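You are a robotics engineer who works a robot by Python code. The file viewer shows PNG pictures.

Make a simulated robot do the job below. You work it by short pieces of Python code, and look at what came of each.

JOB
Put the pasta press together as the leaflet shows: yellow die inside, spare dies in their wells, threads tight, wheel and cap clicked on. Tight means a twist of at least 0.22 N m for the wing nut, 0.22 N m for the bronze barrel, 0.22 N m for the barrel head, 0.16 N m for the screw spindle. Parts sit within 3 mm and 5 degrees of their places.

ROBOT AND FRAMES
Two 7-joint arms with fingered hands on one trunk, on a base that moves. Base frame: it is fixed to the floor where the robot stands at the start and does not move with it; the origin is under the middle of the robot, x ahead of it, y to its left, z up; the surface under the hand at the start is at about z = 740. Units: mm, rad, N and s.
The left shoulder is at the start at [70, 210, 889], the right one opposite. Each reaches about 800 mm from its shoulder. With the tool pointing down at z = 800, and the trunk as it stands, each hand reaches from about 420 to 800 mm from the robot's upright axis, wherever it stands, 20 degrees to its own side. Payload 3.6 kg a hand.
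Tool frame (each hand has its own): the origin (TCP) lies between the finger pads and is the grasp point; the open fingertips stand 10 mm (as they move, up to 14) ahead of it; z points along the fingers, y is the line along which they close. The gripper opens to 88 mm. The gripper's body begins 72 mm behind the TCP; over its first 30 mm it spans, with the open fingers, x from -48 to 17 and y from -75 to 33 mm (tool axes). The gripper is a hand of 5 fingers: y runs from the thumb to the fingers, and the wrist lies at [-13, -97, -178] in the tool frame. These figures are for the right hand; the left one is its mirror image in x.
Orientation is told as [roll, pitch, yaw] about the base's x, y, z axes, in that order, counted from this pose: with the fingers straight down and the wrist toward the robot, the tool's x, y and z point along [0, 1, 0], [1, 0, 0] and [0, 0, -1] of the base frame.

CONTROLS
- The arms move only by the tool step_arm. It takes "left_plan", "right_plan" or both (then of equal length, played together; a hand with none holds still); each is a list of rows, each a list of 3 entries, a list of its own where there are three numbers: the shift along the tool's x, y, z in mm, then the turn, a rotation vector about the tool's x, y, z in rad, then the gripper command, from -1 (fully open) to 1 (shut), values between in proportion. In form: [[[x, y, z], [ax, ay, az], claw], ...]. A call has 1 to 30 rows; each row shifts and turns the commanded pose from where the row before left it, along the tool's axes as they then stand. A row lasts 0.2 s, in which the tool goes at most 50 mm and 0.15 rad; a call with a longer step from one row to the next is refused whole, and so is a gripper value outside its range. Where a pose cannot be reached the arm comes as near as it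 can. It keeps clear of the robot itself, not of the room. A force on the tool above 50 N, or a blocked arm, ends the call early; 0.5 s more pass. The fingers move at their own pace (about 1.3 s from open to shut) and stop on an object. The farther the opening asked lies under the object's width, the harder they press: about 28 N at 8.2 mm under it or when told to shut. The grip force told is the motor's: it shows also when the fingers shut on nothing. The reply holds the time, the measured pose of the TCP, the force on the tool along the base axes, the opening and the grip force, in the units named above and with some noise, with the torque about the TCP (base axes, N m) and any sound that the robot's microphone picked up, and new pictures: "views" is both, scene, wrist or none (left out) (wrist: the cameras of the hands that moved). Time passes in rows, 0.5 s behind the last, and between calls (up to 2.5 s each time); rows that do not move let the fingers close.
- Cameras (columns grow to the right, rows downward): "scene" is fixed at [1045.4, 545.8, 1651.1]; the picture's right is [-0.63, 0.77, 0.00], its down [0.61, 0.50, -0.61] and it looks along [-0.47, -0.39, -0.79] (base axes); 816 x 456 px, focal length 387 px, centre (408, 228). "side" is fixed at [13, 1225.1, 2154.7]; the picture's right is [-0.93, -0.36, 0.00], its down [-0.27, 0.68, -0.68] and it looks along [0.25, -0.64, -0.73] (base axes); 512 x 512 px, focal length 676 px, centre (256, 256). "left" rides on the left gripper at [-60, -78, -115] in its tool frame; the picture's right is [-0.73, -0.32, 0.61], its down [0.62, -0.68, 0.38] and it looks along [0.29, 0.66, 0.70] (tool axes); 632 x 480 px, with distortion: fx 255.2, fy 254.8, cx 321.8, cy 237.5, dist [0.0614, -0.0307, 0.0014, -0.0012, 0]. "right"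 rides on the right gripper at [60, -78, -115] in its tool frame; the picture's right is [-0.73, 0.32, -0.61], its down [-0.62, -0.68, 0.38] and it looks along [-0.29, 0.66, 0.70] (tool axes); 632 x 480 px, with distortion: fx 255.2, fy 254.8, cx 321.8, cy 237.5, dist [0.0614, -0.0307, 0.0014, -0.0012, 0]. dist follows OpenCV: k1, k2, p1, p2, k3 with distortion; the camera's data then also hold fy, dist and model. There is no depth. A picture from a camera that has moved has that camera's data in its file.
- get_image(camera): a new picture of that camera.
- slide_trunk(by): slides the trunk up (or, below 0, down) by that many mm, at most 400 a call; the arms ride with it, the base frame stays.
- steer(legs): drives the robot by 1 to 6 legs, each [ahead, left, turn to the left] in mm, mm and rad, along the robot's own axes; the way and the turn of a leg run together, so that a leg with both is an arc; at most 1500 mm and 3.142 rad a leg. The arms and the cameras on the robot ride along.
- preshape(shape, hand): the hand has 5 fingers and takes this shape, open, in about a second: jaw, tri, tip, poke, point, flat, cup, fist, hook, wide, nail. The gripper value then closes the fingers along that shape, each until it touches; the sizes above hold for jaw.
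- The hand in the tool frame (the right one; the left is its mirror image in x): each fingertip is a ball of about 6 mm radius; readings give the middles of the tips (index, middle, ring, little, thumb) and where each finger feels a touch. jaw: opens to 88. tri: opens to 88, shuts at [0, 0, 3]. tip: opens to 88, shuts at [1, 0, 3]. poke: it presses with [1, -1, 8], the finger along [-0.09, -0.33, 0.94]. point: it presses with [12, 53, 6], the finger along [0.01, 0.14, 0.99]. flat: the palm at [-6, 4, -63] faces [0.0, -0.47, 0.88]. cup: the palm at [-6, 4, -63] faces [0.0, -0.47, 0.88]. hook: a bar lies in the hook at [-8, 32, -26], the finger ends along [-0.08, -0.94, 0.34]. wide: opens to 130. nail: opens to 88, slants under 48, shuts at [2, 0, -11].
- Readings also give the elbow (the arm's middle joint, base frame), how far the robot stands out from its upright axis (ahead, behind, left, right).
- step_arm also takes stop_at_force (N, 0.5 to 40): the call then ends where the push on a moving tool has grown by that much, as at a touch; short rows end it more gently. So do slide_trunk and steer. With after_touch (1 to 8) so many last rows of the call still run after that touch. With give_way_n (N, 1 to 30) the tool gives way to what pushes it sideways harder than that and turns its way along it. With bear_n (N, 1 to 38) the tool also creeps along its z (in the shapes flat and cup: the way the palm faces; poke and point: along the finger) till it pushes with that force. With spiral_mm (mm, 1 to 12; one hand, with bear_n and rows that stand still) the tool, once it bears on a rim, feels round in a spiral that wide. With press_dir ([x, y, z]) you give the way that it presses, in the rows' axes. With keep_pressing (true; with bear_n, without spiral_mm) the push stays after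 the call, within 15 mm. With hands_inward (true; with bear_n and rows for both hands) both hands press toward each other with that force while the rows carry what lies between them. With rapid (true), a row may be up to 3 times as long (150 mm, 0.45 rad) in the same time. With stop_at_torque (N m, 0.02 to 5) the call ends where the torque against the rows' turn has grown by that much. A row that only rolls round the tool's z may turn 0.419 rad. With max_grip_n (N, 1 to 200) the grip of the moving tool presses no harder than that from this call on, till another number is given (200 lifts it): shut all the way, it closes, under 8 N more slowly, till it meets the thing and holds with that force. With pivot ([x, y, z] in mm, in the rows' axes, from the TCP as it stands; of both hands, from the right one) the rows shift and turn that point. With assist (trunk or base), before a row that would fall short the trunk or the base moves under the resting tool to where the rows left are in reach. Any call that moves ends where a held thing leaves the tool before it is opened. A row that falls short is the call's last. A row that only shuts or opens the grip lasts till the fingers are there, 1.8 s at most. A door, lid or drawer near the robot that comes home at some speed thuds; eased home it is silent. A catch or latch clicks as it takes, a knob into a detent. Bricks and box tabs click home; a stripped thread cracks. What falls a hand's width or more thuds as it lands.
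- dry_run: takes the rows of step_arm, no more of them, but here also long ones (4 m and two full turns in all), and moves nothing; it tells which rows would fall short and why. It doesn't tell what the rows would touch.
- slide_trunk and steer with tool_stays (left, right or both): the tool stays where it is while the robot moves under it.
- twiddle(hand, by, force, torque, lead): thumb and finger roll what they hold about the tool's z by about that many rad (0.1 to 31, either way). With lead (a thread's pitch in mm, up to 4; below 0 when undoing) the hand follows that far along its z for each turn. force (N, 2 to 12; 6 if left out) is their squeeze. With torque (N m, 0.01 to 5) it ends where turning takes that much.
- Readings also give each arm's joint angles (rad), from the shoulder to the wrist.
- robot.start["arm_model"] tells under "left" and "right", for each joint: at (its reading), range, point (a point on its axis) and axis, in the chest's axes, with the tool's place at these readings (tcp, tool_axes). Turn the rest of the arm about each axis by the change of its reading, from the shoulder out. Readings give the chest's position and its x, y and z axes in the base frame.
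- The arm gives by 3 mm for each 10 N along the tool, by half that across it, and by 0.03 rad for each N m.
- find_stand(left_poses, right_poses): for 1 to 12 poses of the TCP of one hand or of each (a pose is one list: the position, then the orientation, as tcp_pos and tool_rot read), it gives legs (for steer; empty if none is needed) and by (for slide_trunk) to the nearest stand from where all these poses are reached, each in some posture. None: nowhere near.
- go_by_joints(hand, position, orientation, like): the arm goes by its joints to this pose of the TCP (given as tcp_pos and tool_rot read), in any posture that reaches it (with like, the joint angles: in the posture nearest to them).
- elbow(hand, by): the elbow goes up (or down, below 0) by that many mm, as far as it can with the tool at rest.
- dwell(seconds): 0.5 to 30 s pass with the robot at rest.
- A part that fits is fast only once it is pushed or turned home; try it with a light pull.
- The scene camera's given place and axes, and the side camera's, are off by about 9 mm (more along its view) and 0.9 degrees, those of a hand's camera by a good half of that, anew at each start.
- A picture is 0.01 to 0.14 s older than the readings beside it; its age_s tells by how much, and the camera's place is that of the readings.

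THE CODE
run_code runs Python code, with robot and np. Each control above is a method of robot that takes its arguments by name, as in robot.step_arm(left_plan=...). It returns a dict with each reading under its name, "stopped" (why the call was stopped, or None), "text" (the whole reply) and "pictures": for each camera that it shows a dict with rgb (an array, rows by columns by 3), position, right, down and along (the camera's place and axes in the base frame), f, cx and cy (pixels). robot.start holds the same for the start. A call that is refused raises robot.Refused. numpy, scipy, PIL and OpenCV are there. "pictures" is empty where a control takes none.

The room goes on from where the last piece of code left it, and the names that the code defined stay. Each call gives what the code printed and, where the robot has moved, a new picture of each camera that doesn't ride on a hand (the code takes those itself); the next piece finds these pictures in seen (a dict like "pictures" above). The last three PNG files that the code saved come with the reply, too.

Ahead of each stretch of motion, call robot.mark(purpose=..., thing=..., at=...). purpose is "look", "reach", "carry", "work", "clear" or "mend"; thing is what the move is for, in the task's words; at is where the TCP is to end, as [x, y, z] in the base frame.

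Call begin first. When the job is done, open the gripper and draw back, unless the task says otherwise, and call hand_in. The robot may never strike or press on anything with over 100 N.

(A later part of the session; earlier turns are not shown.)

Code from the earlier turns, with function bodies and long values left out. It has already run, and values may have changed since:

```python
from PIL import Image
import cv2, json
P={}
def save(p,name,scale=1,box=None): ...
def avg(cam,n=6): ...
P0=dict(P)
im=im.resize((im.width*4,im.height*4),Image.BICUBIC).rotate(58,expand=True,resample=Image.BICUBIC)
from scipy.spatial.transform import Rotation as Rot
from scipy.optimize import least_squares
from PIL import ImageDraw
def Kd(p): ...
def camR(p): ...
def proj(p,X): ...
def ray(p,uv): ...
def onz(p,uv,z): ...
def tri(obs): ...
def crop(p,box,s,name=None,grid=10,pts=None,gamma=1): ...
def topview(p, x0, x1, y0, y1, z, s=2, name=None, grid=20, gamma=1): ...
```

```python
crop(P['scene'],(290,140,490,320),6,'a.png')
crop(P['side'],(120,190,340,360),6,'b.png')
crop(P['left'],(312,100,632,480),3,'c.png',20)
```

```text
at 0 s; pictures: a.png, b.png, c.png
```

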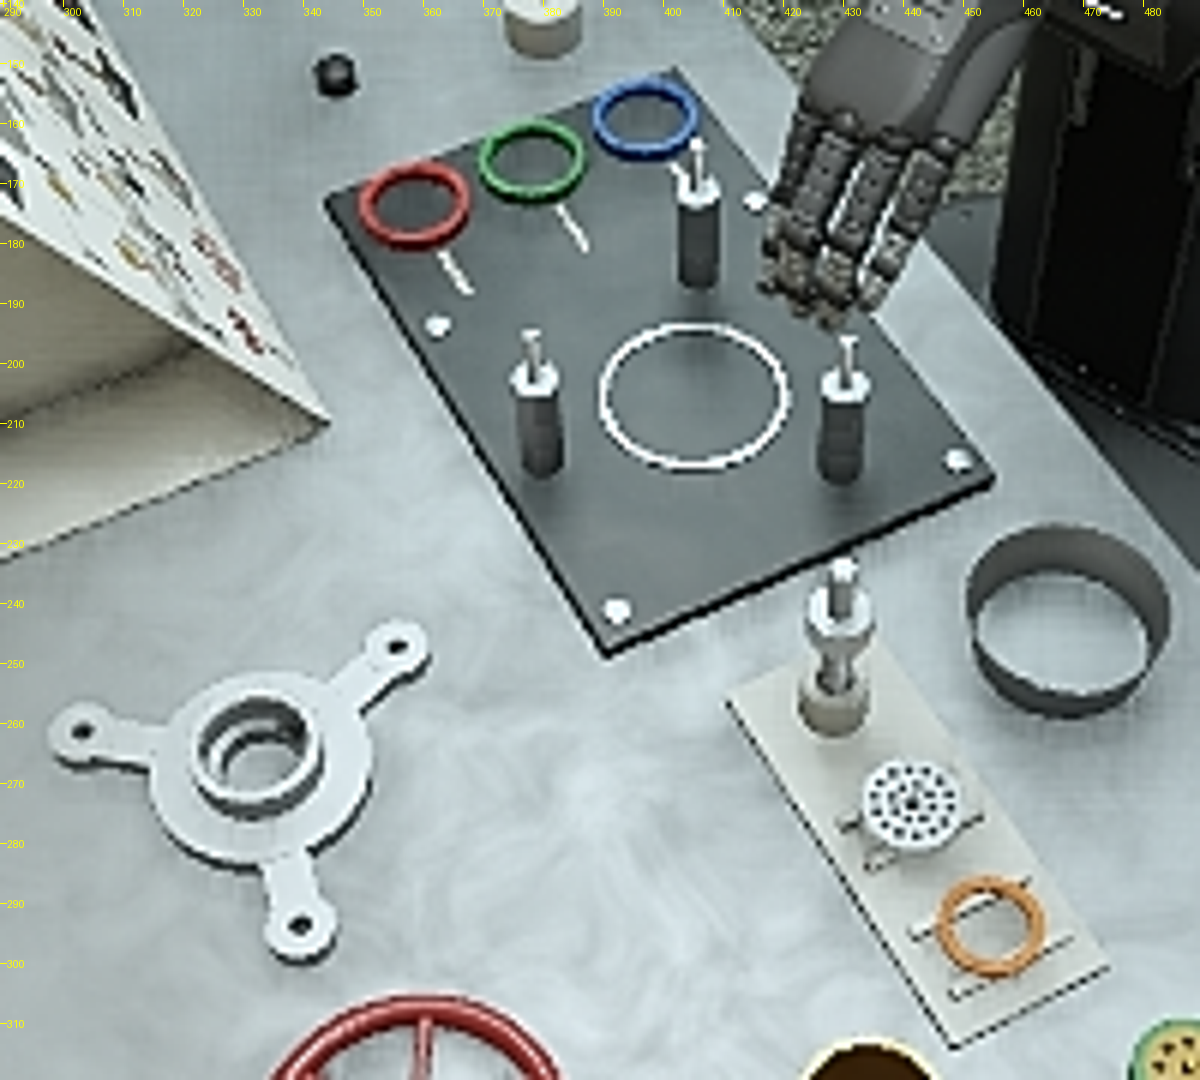

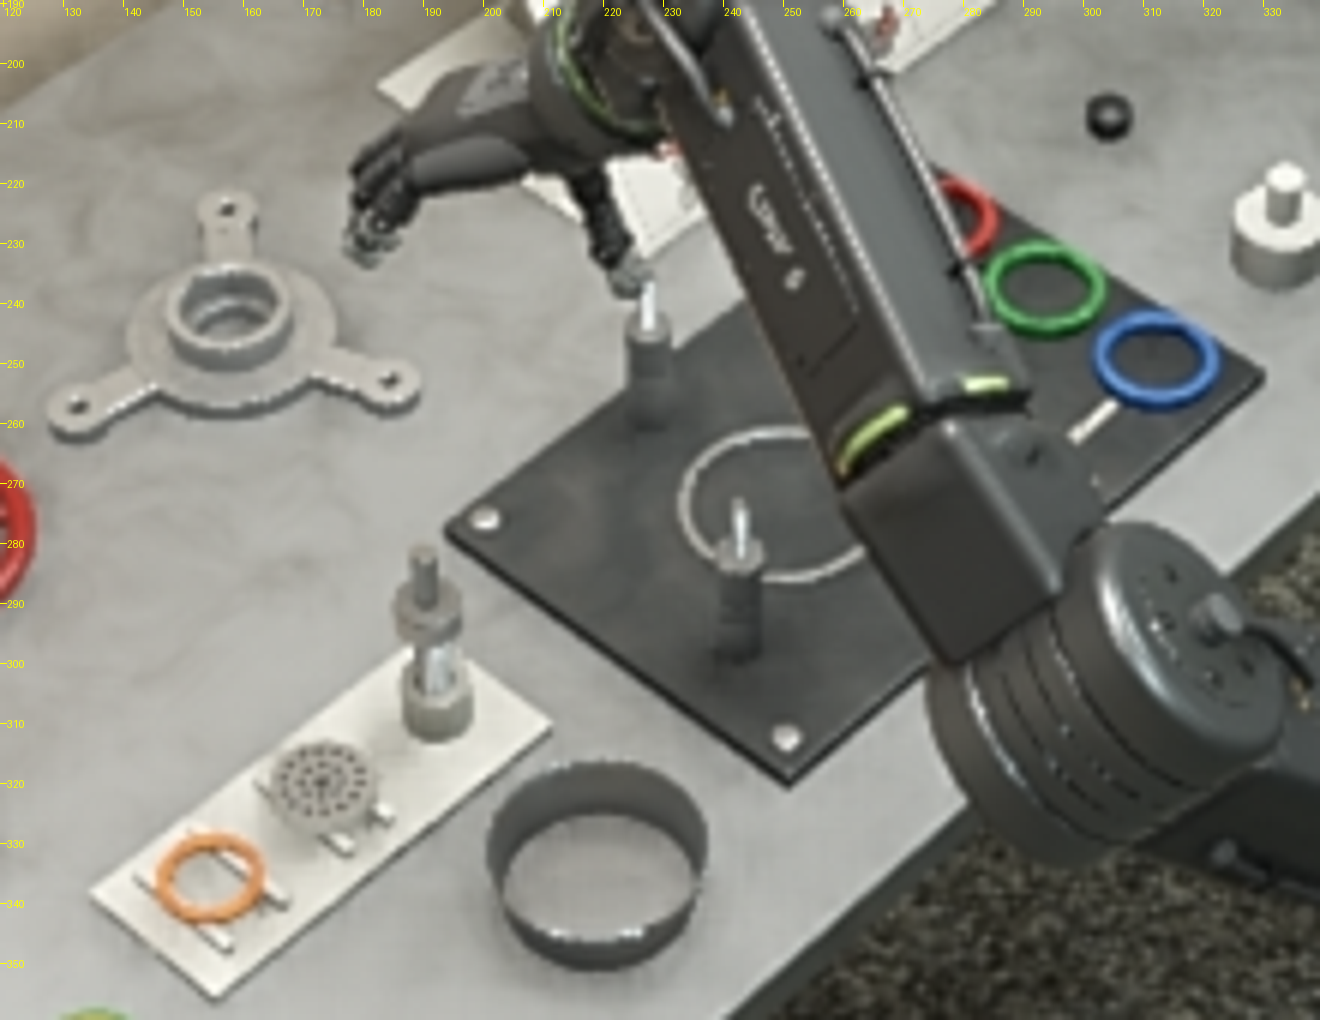

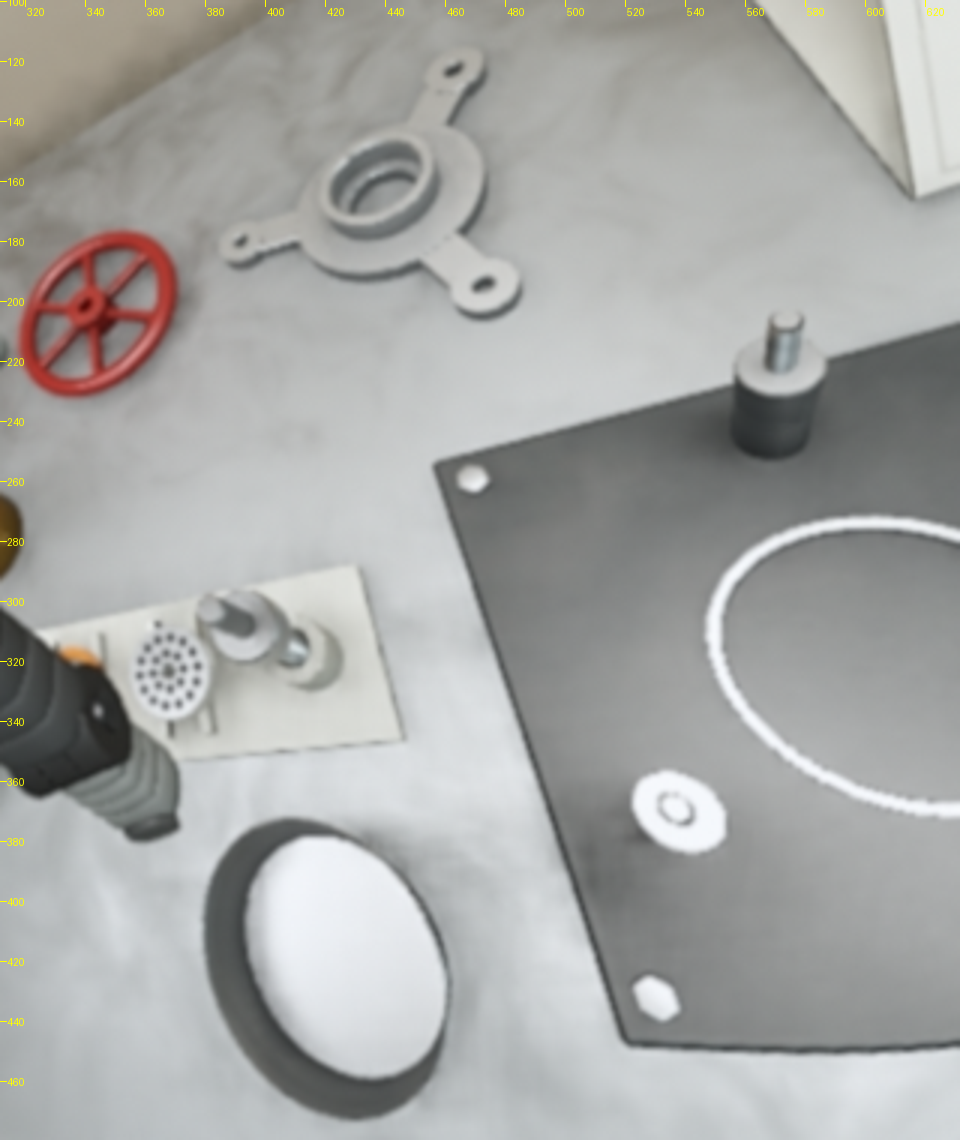

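```python
crop(P['right'],(0,0,330,480),3,'a.png',20)
crop(P['scene'],(190,70,410,250),6,'b.png')
crop(P['scene'],(320,290,590,430),5,'c.png')
```

```text
at 0 s; pictures: a.png, b.png, c.png
```

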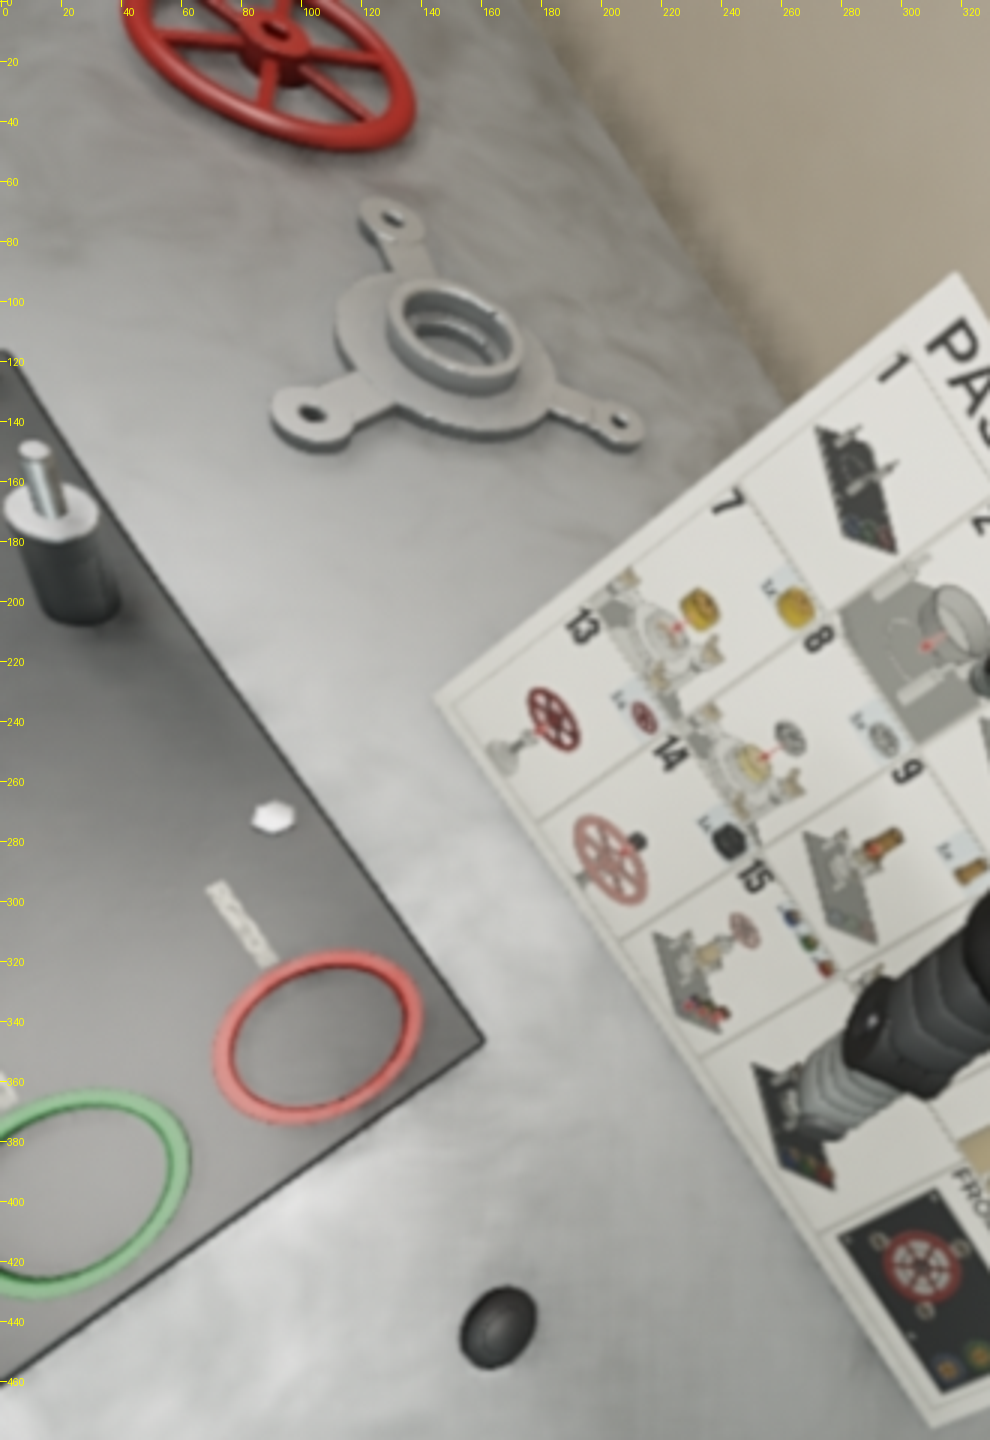

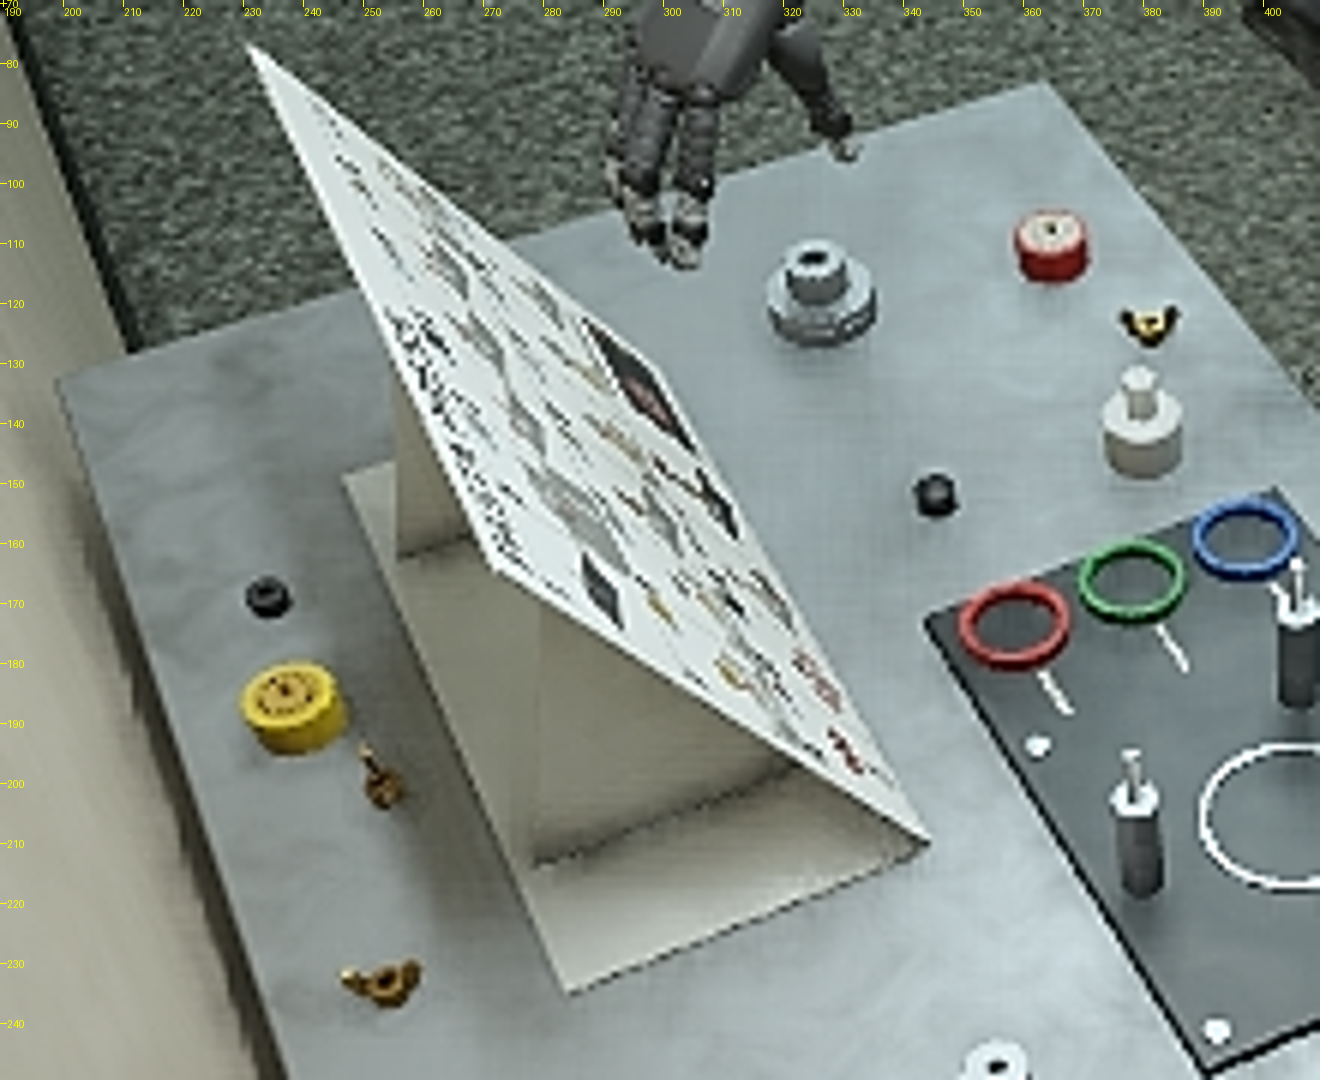

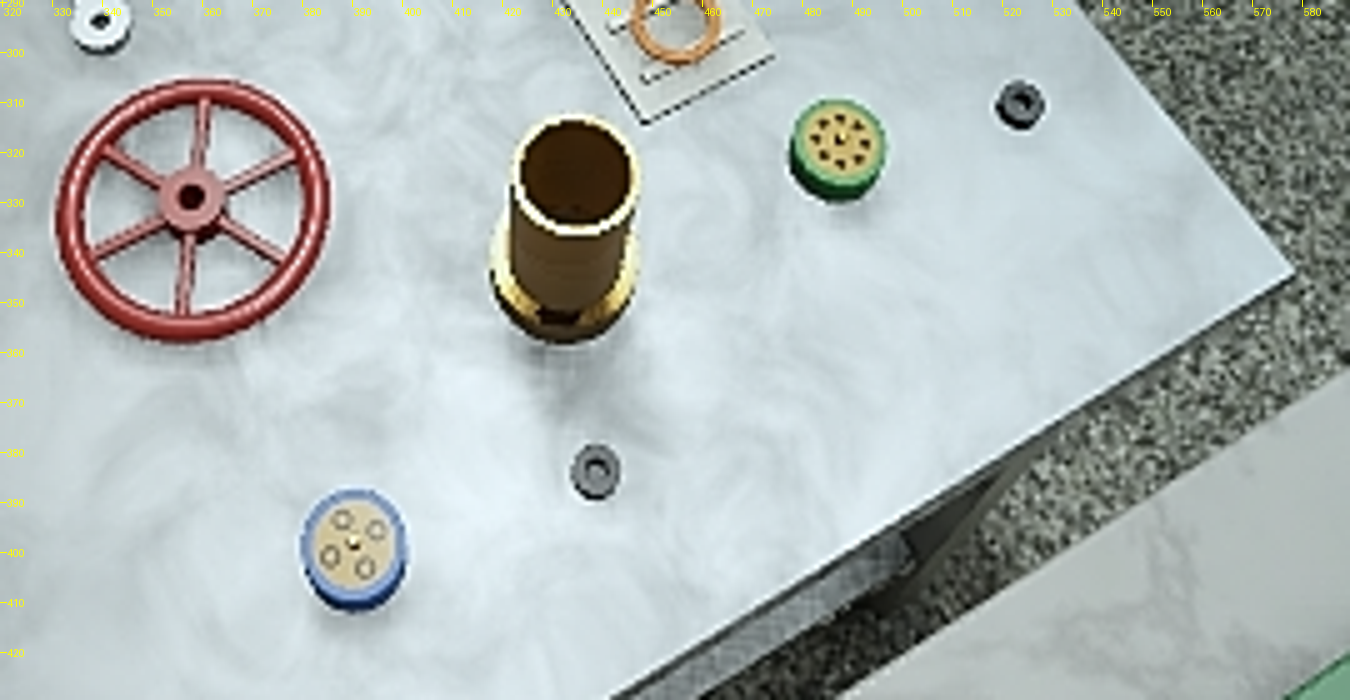

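```python
crop(P['side'],(20,250,190,470),6,'a.png')
crop(P['side'],(160,70,400,260),5,'b.png')
crop(P['left'],(220,300,420,480),5,'c.png')
```

```text
at 0 s; pictures: a.png, b.png, c.png
```

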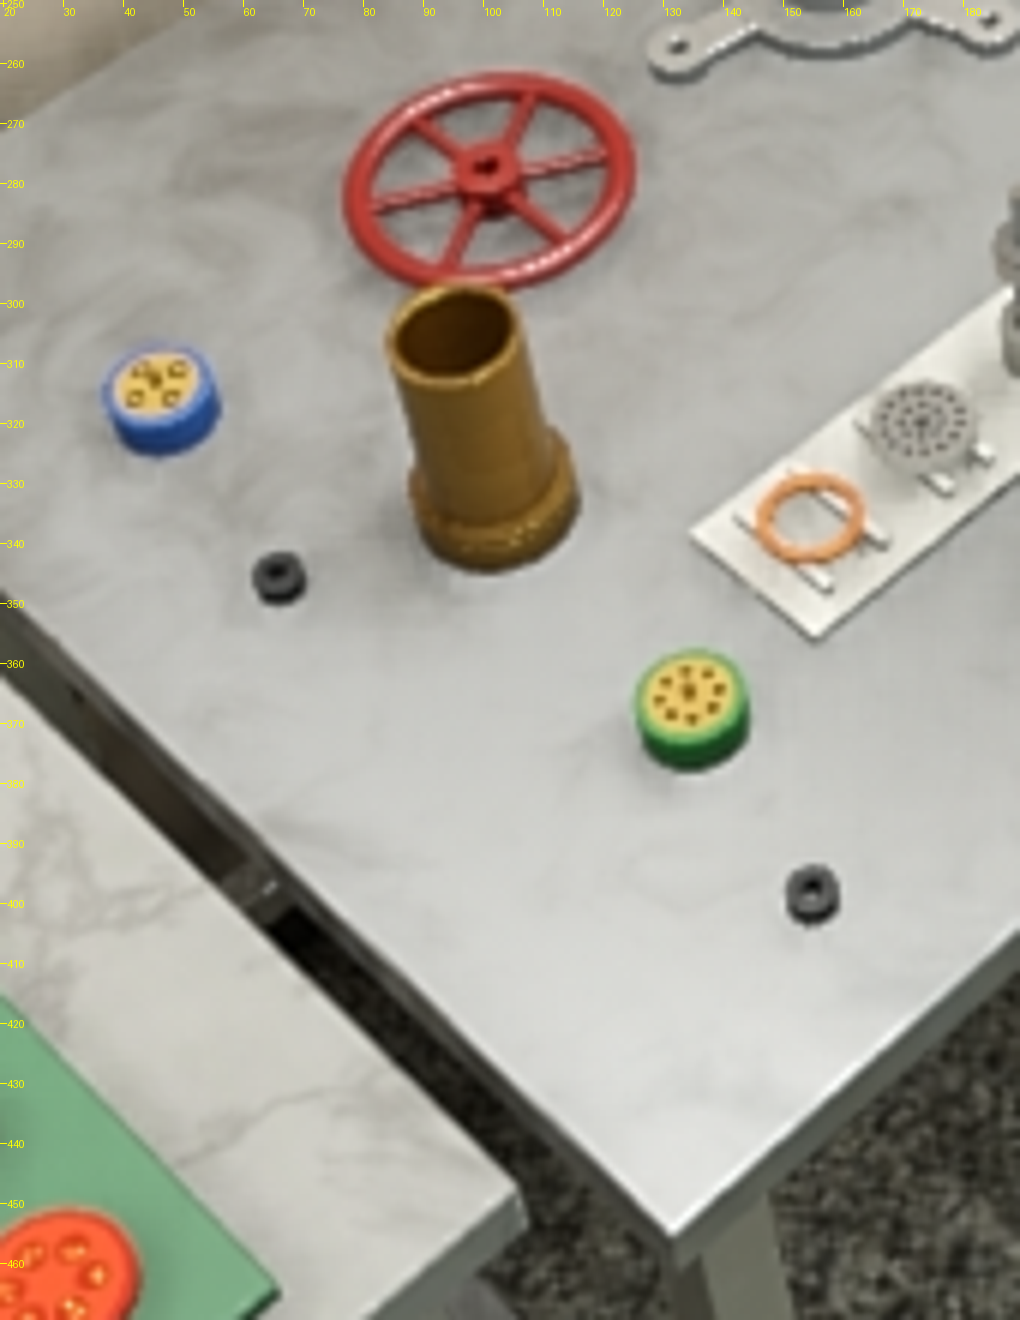

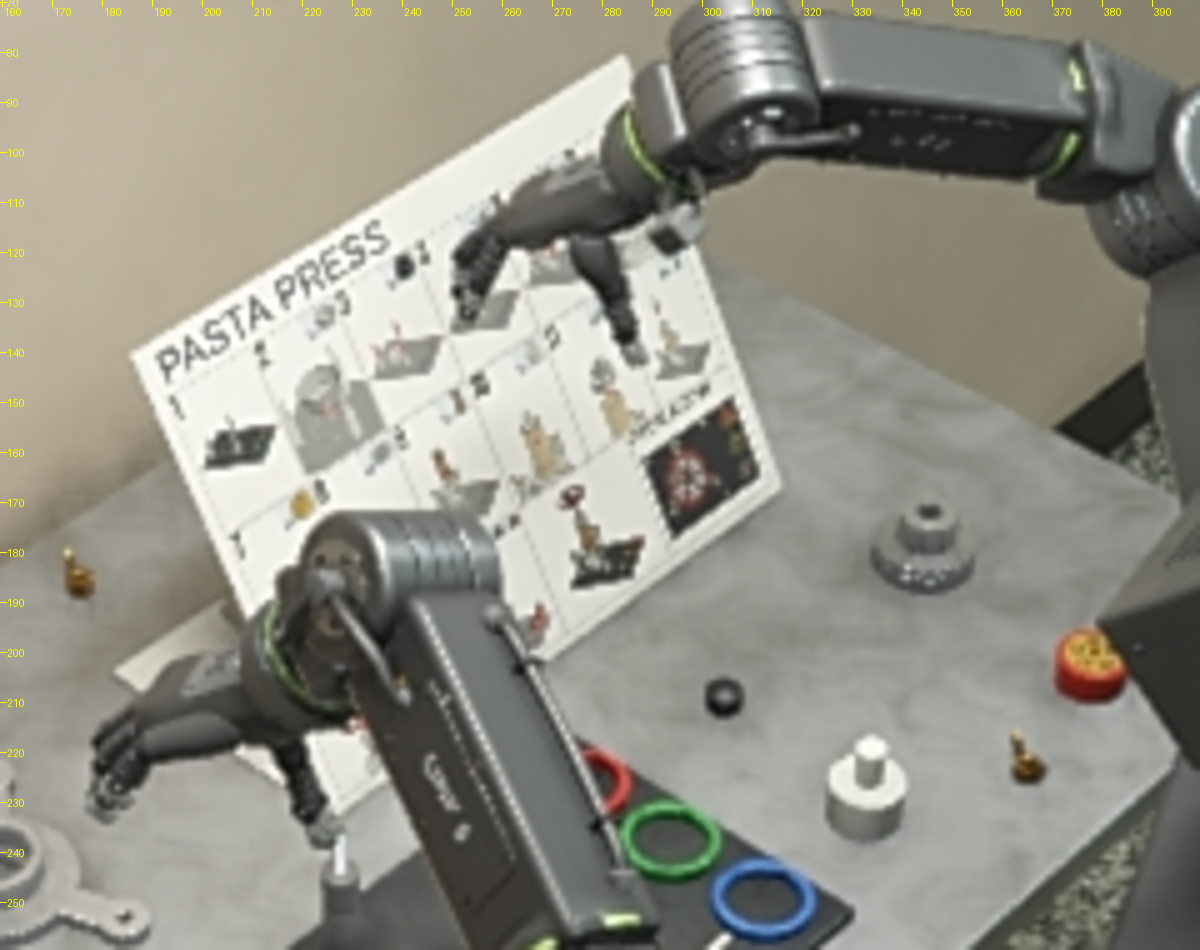

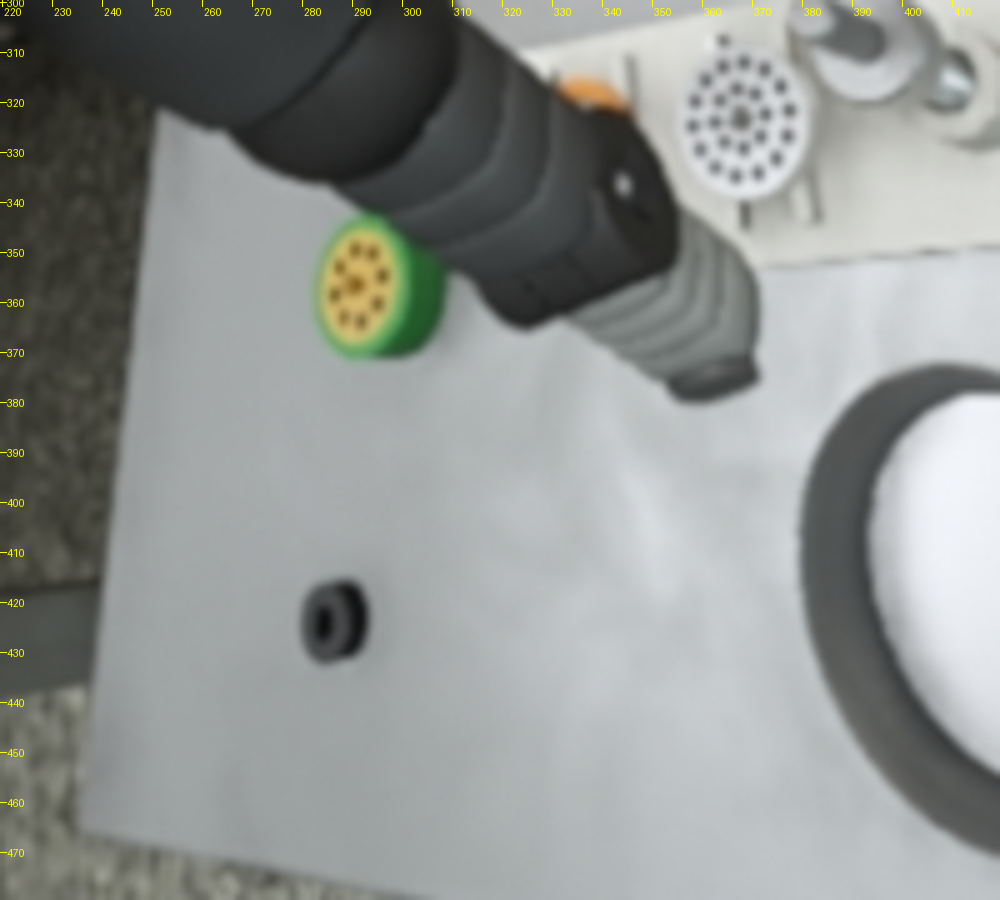

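```python
OBS={}
def add(cam,box,s,d):
    for k,(x,y) in d.items(): OBS.setdefault(k,{})[cam]=np.array([box[0]+x/s-.5,box[1]+y/s-.5])
add('scene',(290,140),6,dict(bFL=(617,610),bNL=(958,460),bFR=(437,325),bNR=(755,201),cFL=(607,651),cNL=(994,477),cFR=(326,200),cNR=(675,68),tF=(531,336),tL=(849,342),tR=(696,146),fF=(535,377),fL=(845,386),fR=(699,190),sN=(397,647),sR=(82,731),sL=(300,925),sieve=(912,803),spin=(843,569),kFR=(727,701),kFL=(953,1046),kNL=(1108,966),rR=(414,202),rG=(532,158),rB=(645,115),LL=(329,422),gask=(990,926)))
add('side',(120,190),6,dict(bFL=(485,518),bNL=(787,737),cFL=(445,527),cNL=(789,780),cNR=(1265,372),tF=(648,284),tL=(739,503),fF=(649,328),fL=(741,552),sN=(390,381),sR=(227,209),sL=(78,407),sieve=(323,781),spin=(423,553),kFL=(90,893),kNL=(217,996),kNR=(552,722),rG=(1045,285),rB=(1156,355),gask=(210,877)))
add('left',(312,100),3,dict(bFL=(473,478),bNL=(656,997),cFL=(435,465),cNL=(628,1042),tF=(787,320),tL=(675,808),fF=(781,365),fL=(679,811),sN=(484,285),sR=(455,69),sL=(241,242),sieve=(169,671),spin=(209,609),kFR=(358,566),kNR=(403,739),hub=(86,305),LL=(916,197)))
add('right',(0,0),3,dict(bFR=(273,817),cFR=(484,1041),tF=(34,449),fF=(51,511),sN=(312,413),sR=(620,422),sL=(393,219),hub=(276,30),rR=(318,1037),LL=(434,697),UL=(955,271),LR=(932,1428),cap=(497,1330)))
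add('scene',(190,70),6,dict(UL=(494,568),UR=(248,43),head=(815,258),pist=(1139,378),dR=(1051,232),cap=(937,490)))
add('scene',(320,290),5,dict(hub=(191,197),dG=(840,140),sp1=(1021,102),sp2=(596,470),dB=(353,543),barrel=(576,174),TNL=(1295,271)))
add('side',(20,250),6,dict(hub=(487,166),barrel=(454,333),dB=(155,381),sp2=(277,571),dG=(689,693),sp1=(812,887),TNL=(671,1235)))
add('side',(160,70),5,dict(UL=(130,356),UR=(625,54),LR=(783,486),head=(929,511),pist=(871,746),dR=(1092,650),cap=(724,692)))
add('left',(220,300),5,dict(dG=(357,285),sp1=(324,623),TNL=(78,829)))
def corr(p,c):
    q=dict(p); R=camR(p); R2=R@Rot.from_rotvec(c[3:6]).as_matrix()
    q['position']=np.array(p['position'],float)+R@c[:3]; q['right'],q['down'],q['along']=R2.T
    return q
cams=['scene','side','left','right']
names=[k for k in OBS if len(OBS[k])>1]
X0=np.array([tri([(P0[c],uv) for c,uv in OBS[k].items()])[0] for k in names])
sig={'scene':[9,9,15,.012,.012,.012],'side':[9,9,15,.012,.012,.012],'left':[3,3,4,.007,.007,.007],'right':[3,3,4,.007,.007,.007]}
groups=[['bFL','bNL','bFR'],['cFL','cNL','cFR','cNR'],['tF','tL'],['fF','fL'],['sN','sR','sL'],['kFR','kFL','kNL','kNR'],['rR','rG','rB'],['dR','dG','dB'],['sp1','sp2'],['UL','UR'],['LL','LR']]
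def res(x):
    C={c:corr(P0[c],x[6*i:6*i+6]) for i,c in enumerate(cams)}
    X=dict(zip(names,x[24:].reshape(-1,3))); r=[]
    for k in names:
        for c,uv in OBS[k].items(): r+=list((proj(C[c],X[k])[0]-uv)/.4)
    for i,c in enumerate(cams): r+=list(x[6*i:6*i+6]/sig[c])
    for g in groups:
        z=np.array([X[k][2] for k in g]); r+=list((z-z.mean())/.5)
    r.append((X['TNL'][2]-740)/3)
    return np.array(r)
s=least_squares(res,np.r_[np.zeros(24),X0.ravel()],loss='soft_l1',x_scale=np.r_[np.tile([1,1,1,.002,.002,.002],4),np.ones(X0.size)])
CC={c:s.x[6*i:6*i+6] for i,c in enumerate(cams)}
for c in cams: print(c,CC[c][:3],np.degrees(CC[c][3:]))
XX=dict(zip(names,s.x[24:].reshape(-1,3)))
C={c:corr(P0[c],CC[c]) for c in cams}
for k in names: print(k,XX[k].round(1),{c:(proj(C[c],XX[k])[0]-uv).round(1).tolist() for c,uv in OBS[k].items()})
```

```text
scene [-8.94  3.57 -5.17] [-0.99 -0.35 -0.64]
side [-4.73 -4.36 11.53] [0.38 0.44 0.08]
left [0.85 3.66 2.9 ] [-0.47  0.03 -0.41]
right [ 2.49 -0.37 -7.3 ] [-0.19  0.31 -0.14]
bFL [604.6 108.4 755. ] {'scene': [-0.2, 0.1], 'side': [-0.0, -0.1], 'left': [0.0, 0.1]}
bNL [428.4 177.9 754.9] {'scene': [-0.0, 0.1], 'side': [-0.0, -0.1], 'left': [0.0, 0.0]}
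bFR [529.1 -81.7 754.9] {'scene': [-0.1, -0.1], 'right': [-0.0, -0.0]}
cFL [622.  116.3 748.7] {'scene': [-0.4, -0.1], 'side': [-0.1, 0.2], 'left': [0.0, 0.1]}
cNL [420.4 194.9 748.6] {'scene': [-0.0, -0.1], 'side': [0.1, -0.1], 'left': [-0.1, 0.0]}
cFR [ 498.9 -196.   748.6] {'scene': [-0.2, -0.1], 'right': [-0.1, -0.0]}
cNR [ 297.7 -117.3  748.7] {'scene': [0.0, 0.3], 'side': [0.1, -0.1]}
tF [558.9  19.2 845.6] {'scene': [-0.0, -0.2], 'side': [-0.3, -1.4], 'left': [-0.1, -0.0], 'right': [-0.1, 0.2]}
tL [467.4 134.4 845.7] {'scene': [-0.1, -0.1], 'side': [0.0, 0.3], 'left': [0.0, -0.0]}
fF [558.6  19.  813.6] {'scene': [0.0, 0.4], 'side': [-0.0, -0.6], 'left': [0.1, 0.1], 'right': [0.0, -0.2]}
fL [467.4 134.1 813.8] {'scene': [-0.0, 0.0], 'side': [-0.2, 0.2], 'left': [0.1, -0.0]}
sN [684.2  42.1 751.6] {'scene': [-0.0, -0.0], 'side': [-0.0, -0.2], 'left': [0.0, 0.0], 'right': [-0.0, -0.0]}
sR [809.2 -35.3 751.6] {'scene': [-0.1, -0.0], 'side': [0.0, -0.1], 'left': [0.0, 0.2], 'right': [0.1, -0.0]}
sL [813.7 112.  751.7] {'scene': [0.1, 0.1], 'side': [-0.0, 0.1], 'left': [0.0, -0.1], 'right': [-0.0, 0.1]}
sieve [602.9 280.5 764.9] {'scene': [0.0, -0.0], 'side': [-0.0, 0.0], 'left': [0.0, -0.0]}
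spin [578.2 217.6 857.6] {'scene': [0.2, 0.1], 'side': [-0.1, -0.1], 'left': [0.1, -0.0]}
kFR [602.7 174.2 745.9] {'scene': [-0.1, -1.1], 'left': [-0.2, 0.0]}
kFL [676.3 358.4 746.2] {'scene': [-0.1, 0.2], 'side': [0.2, 0.1]}
kNL [602.8 386.8 746. ] {'scene': [-0.0, -0.3], 'side': [-0.2, 0.1]}
rR [ 474.9 -148.2  760.3] {'scene': [0.5, -0.3], 'right': [0.1, -0.1]}
rG [ 411.5 -122.8  760.4] {'scene': [-0.0, 0.0], 'side': [0.0, 0.1]}
rB [346.9 -97.5 760.4] {'scene': [-0.1, 0.1], 'side': [0.1, 0.0]}
LL [606.4 -83.8 744.5] {'scene': [-0.0, 0.3], 'left': [0.0, -0.2], 'right': [-0.2, 0.0]}
gask [627.2 340.7 759.7] {'scene': [0.0, 0.0], 'side': [0.0, -0.0]}
kNR [530.  202.5 746.2] {'side': [0.1, 0.4], 'left': [0.0, -0.1]}
hub [853.7 217.8 762.4] {'left': [-0.2, 0.0], 'right': [-0.0, 0.1], 'scene': [0.0, -0.1], 'side': [-0.1, -0.0]}
UL [ 745.7 -138.8 1002.5] {'right': [0.3, -0.0], 'scene': [0.4, 0.3], 'side': [0.1, 0.1]}
LR [ 452.5 -471.6  744.6] {'right': [0.1, 0.0], 'side': [-0.1, 0.2]}
cap [ 423.7 -262.8  751.2] {'right': [-0.0, -0.1], 'scene': [-0.0, -0.1], 'side': [0.3, 0.0]}
UR [ 591.4 -529.  1002.6] {'scene': [0.0, 0.0], 'side': [0.0, -0.0]}
head [ 347.9 -438.7  781.1] {'scene': [0.0, 0.0], 'side': [0.0, -0.0]}
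pist [ 317.2 -201.1  796.9] {'scene': [-0.0, -0.0], 'side': [-0.0, 0.0]}
dR [ 222.4 -364.6  765.7] {'scene': [-0.0, -0.2], 'side': [-0.1, 0.1]}
dG [630.  441.6 765.7] {'scene': [0.1, -0.0], 'side': [0.1, -0.1], 'left': [-0.0, -0.1]}
sp1 [547.2 498.3 752.1] {'scene': [0.2, -0.2], 'side': [0.0, 0.1], 'left': [0.0, -0.2]}
sp2 [826.6 442.3 752.1] {'scene': [-0.0, 0.0], 'side': [0.0, 0.0]}
dB [921.7 382.  765.8] {'scene': [-0.1, 0.1], 'side': [0.2, 0.1]}
barrel [761.6 373.1 859.6] {'scene': [-0.0, -0.1], 'side': [-0.1, 0.1]}
TNL [533.9 643.7 739.7] {'scene': [0.1, 0.3], 'side': [-0.0, -0.4], 'left': [0.1, 0.2]}
at 0 s; pictures: none, as the robot has not moved
```

```python
d=(XX['cNL']-XX['cNR']+XX['cFL']-XX['cFR'])[:2]; d/=np.linalg.norm(d)
TH=np.arctan2(-d[0],d[1]); print('table yaw',np.degrees(TH))
RT=Rot.from_euler('z',TH).as_matrix()
def toT(X): return np.array(X,float)@RT
def fromT(X): return np.array(X,float)@RT.T
def px(box,s,x,y): return np.array([box[0]+x/s-.5,box[1]+y/s-.5])
for k in XX: print(k,toT(XX[k]).round(1))
b=(190,70)
for k,(x,y,z) in dict(TNR=(1042,81,740),TFR=(55,378,740),TF2=(288,1078,740),sp3=(268,592,752),dY=(287,693,766),wn3=(384,790,748),wn2=(387,981,752),wn1=(1150,323,752),standFL=(570,993,743),standFR=(343,479,743),rib1=(535,865,743),rib2=(398,557,743),rib1top=(540,600,950),wallfloor=(135,350,0),wallfloor2=(20,20,0)).items():
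    X=onz(C['scene'],px(b,6,x,y),z); print(k,X.round(1),toT(X).round(1))
def topT(p,a0,a1,l0,l1,z,s=2,name=None,grid=20,gamma=1):
    q=dict(p); q['position']=toT(p['position'])
    for k in ['right','down','along']: q[k]=toT(p[k])
    return topview(q,a0,a1,l0,l1,z,s,name,grid,gamma)
topT(C['scene'],200,1000,-500,850,745,1,'a.png',50)
crop(P['side'],(290,130,512,512),4,'b.png',20)
crop(P['scene'],(380,0,640,280),4,'c.png',20)
```

```text
table yaw -21.480973489465914
bFL [522.9 322.2 755. ]
bNL [333.5 322.4 754.9]
bFR [522.3 117.8 754.9]
cFL [536.2 336.  748.7]
cNL [319.8 335.4 748.6]
cFR [536.1   0.3 748.6]
cNR [320.   -0.2 748.7]
tF [513.1 222.5 845.6]
tL [385.7 296.2 845.7]
fF [512.8 222.2 813.6]
fL [385.8 295.9 813.8]
sN [621.3 289.7 751.6]
sR [765.9 263.5 751.6]
sL [716.2 402.2 751.7]
sieve [458.3 481.9 764.9]
spin [458.3 414.2 857.6]
kFR [497.  382.8 745.9]
kFL [498.1 581.2 746.2]
kNL [419.3 580.7 746. ]
rR [496.2  36.  760.3]
rG [427.9  36.4 760.4]
rB [358.5  36.3 760.4]
LL [595.  144.1 744.5]
gask [458.8 546.7 759.7]
kNR [419.1 382.5 746.2]
hub [714.7 515.3 762.4]
UL [ 744.8  143.9 1002.5]
LR [ 593.8 -273.1  744.6]
cap [490.5 -89.4 751.2]
UR [ 744.  -275.7 1002.6]
head [ 484.4 -280.8  781.1]
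pist [368.8 -71.  796.9]
dR [ 340.4 -257.9  765.7]
dG [424.5 641.6 765.7]
sp1 [326.7 664.1 752.1]
sp2 [607.2 714.3 752.1]
dB [717.8 693.  765.8]
barrel [572.1 626.1 859.6]
TNL [261.1 794.5 739.7]
TNR [  82.3 -510.5  740. ] [ 263.5 -444.8  740. ]
TFR [ 687.7 -748.1  740. ] [ 913.9 -444.3  740. ]
TF2 [ 898.7 -215.3  740. ] [915.1 128.7 740. ]
sp3 [ 717.6 -482.8  752. ] [ 844.5 -186.5  752. ]
dY [ 760.4 -396.6  766. ] [852.8 -90.6 766. ]
wn3 [ 762.8 -320.5  748. ] [827.2 -18.9 748. ]
wn2 [ 837.  -216.2  752. ] [858.  105.3 752. ]
wn1 [ 236.6 -269.4  752. ] [ 318.8 -164.1  752. ]
standFL [ 782.4 -150.4  743. ] [783.2 146.6 743. ]
standFR [ 631.9 -538.   743. ] [ 785.  -269.2  743. ]
rib1 [ 742.8 -226.4  743. ] [774.1  61.4 743. ]
rib2 [ 651. -461.  743.] [ 774.6 -190.6  743. ]
rib1top [ 720.3 -165.   950. ] [730.6 110.2 950. ]
wallfloor [  306.5 -1769.      0. ] [  933.1 -1533.9     0. ]
wallfloor2 [   30.9 -2445.4     0. ] [  924.2 -2264.2     0. ]
at 0 s; pictures: a.png, b.png, c.png
```

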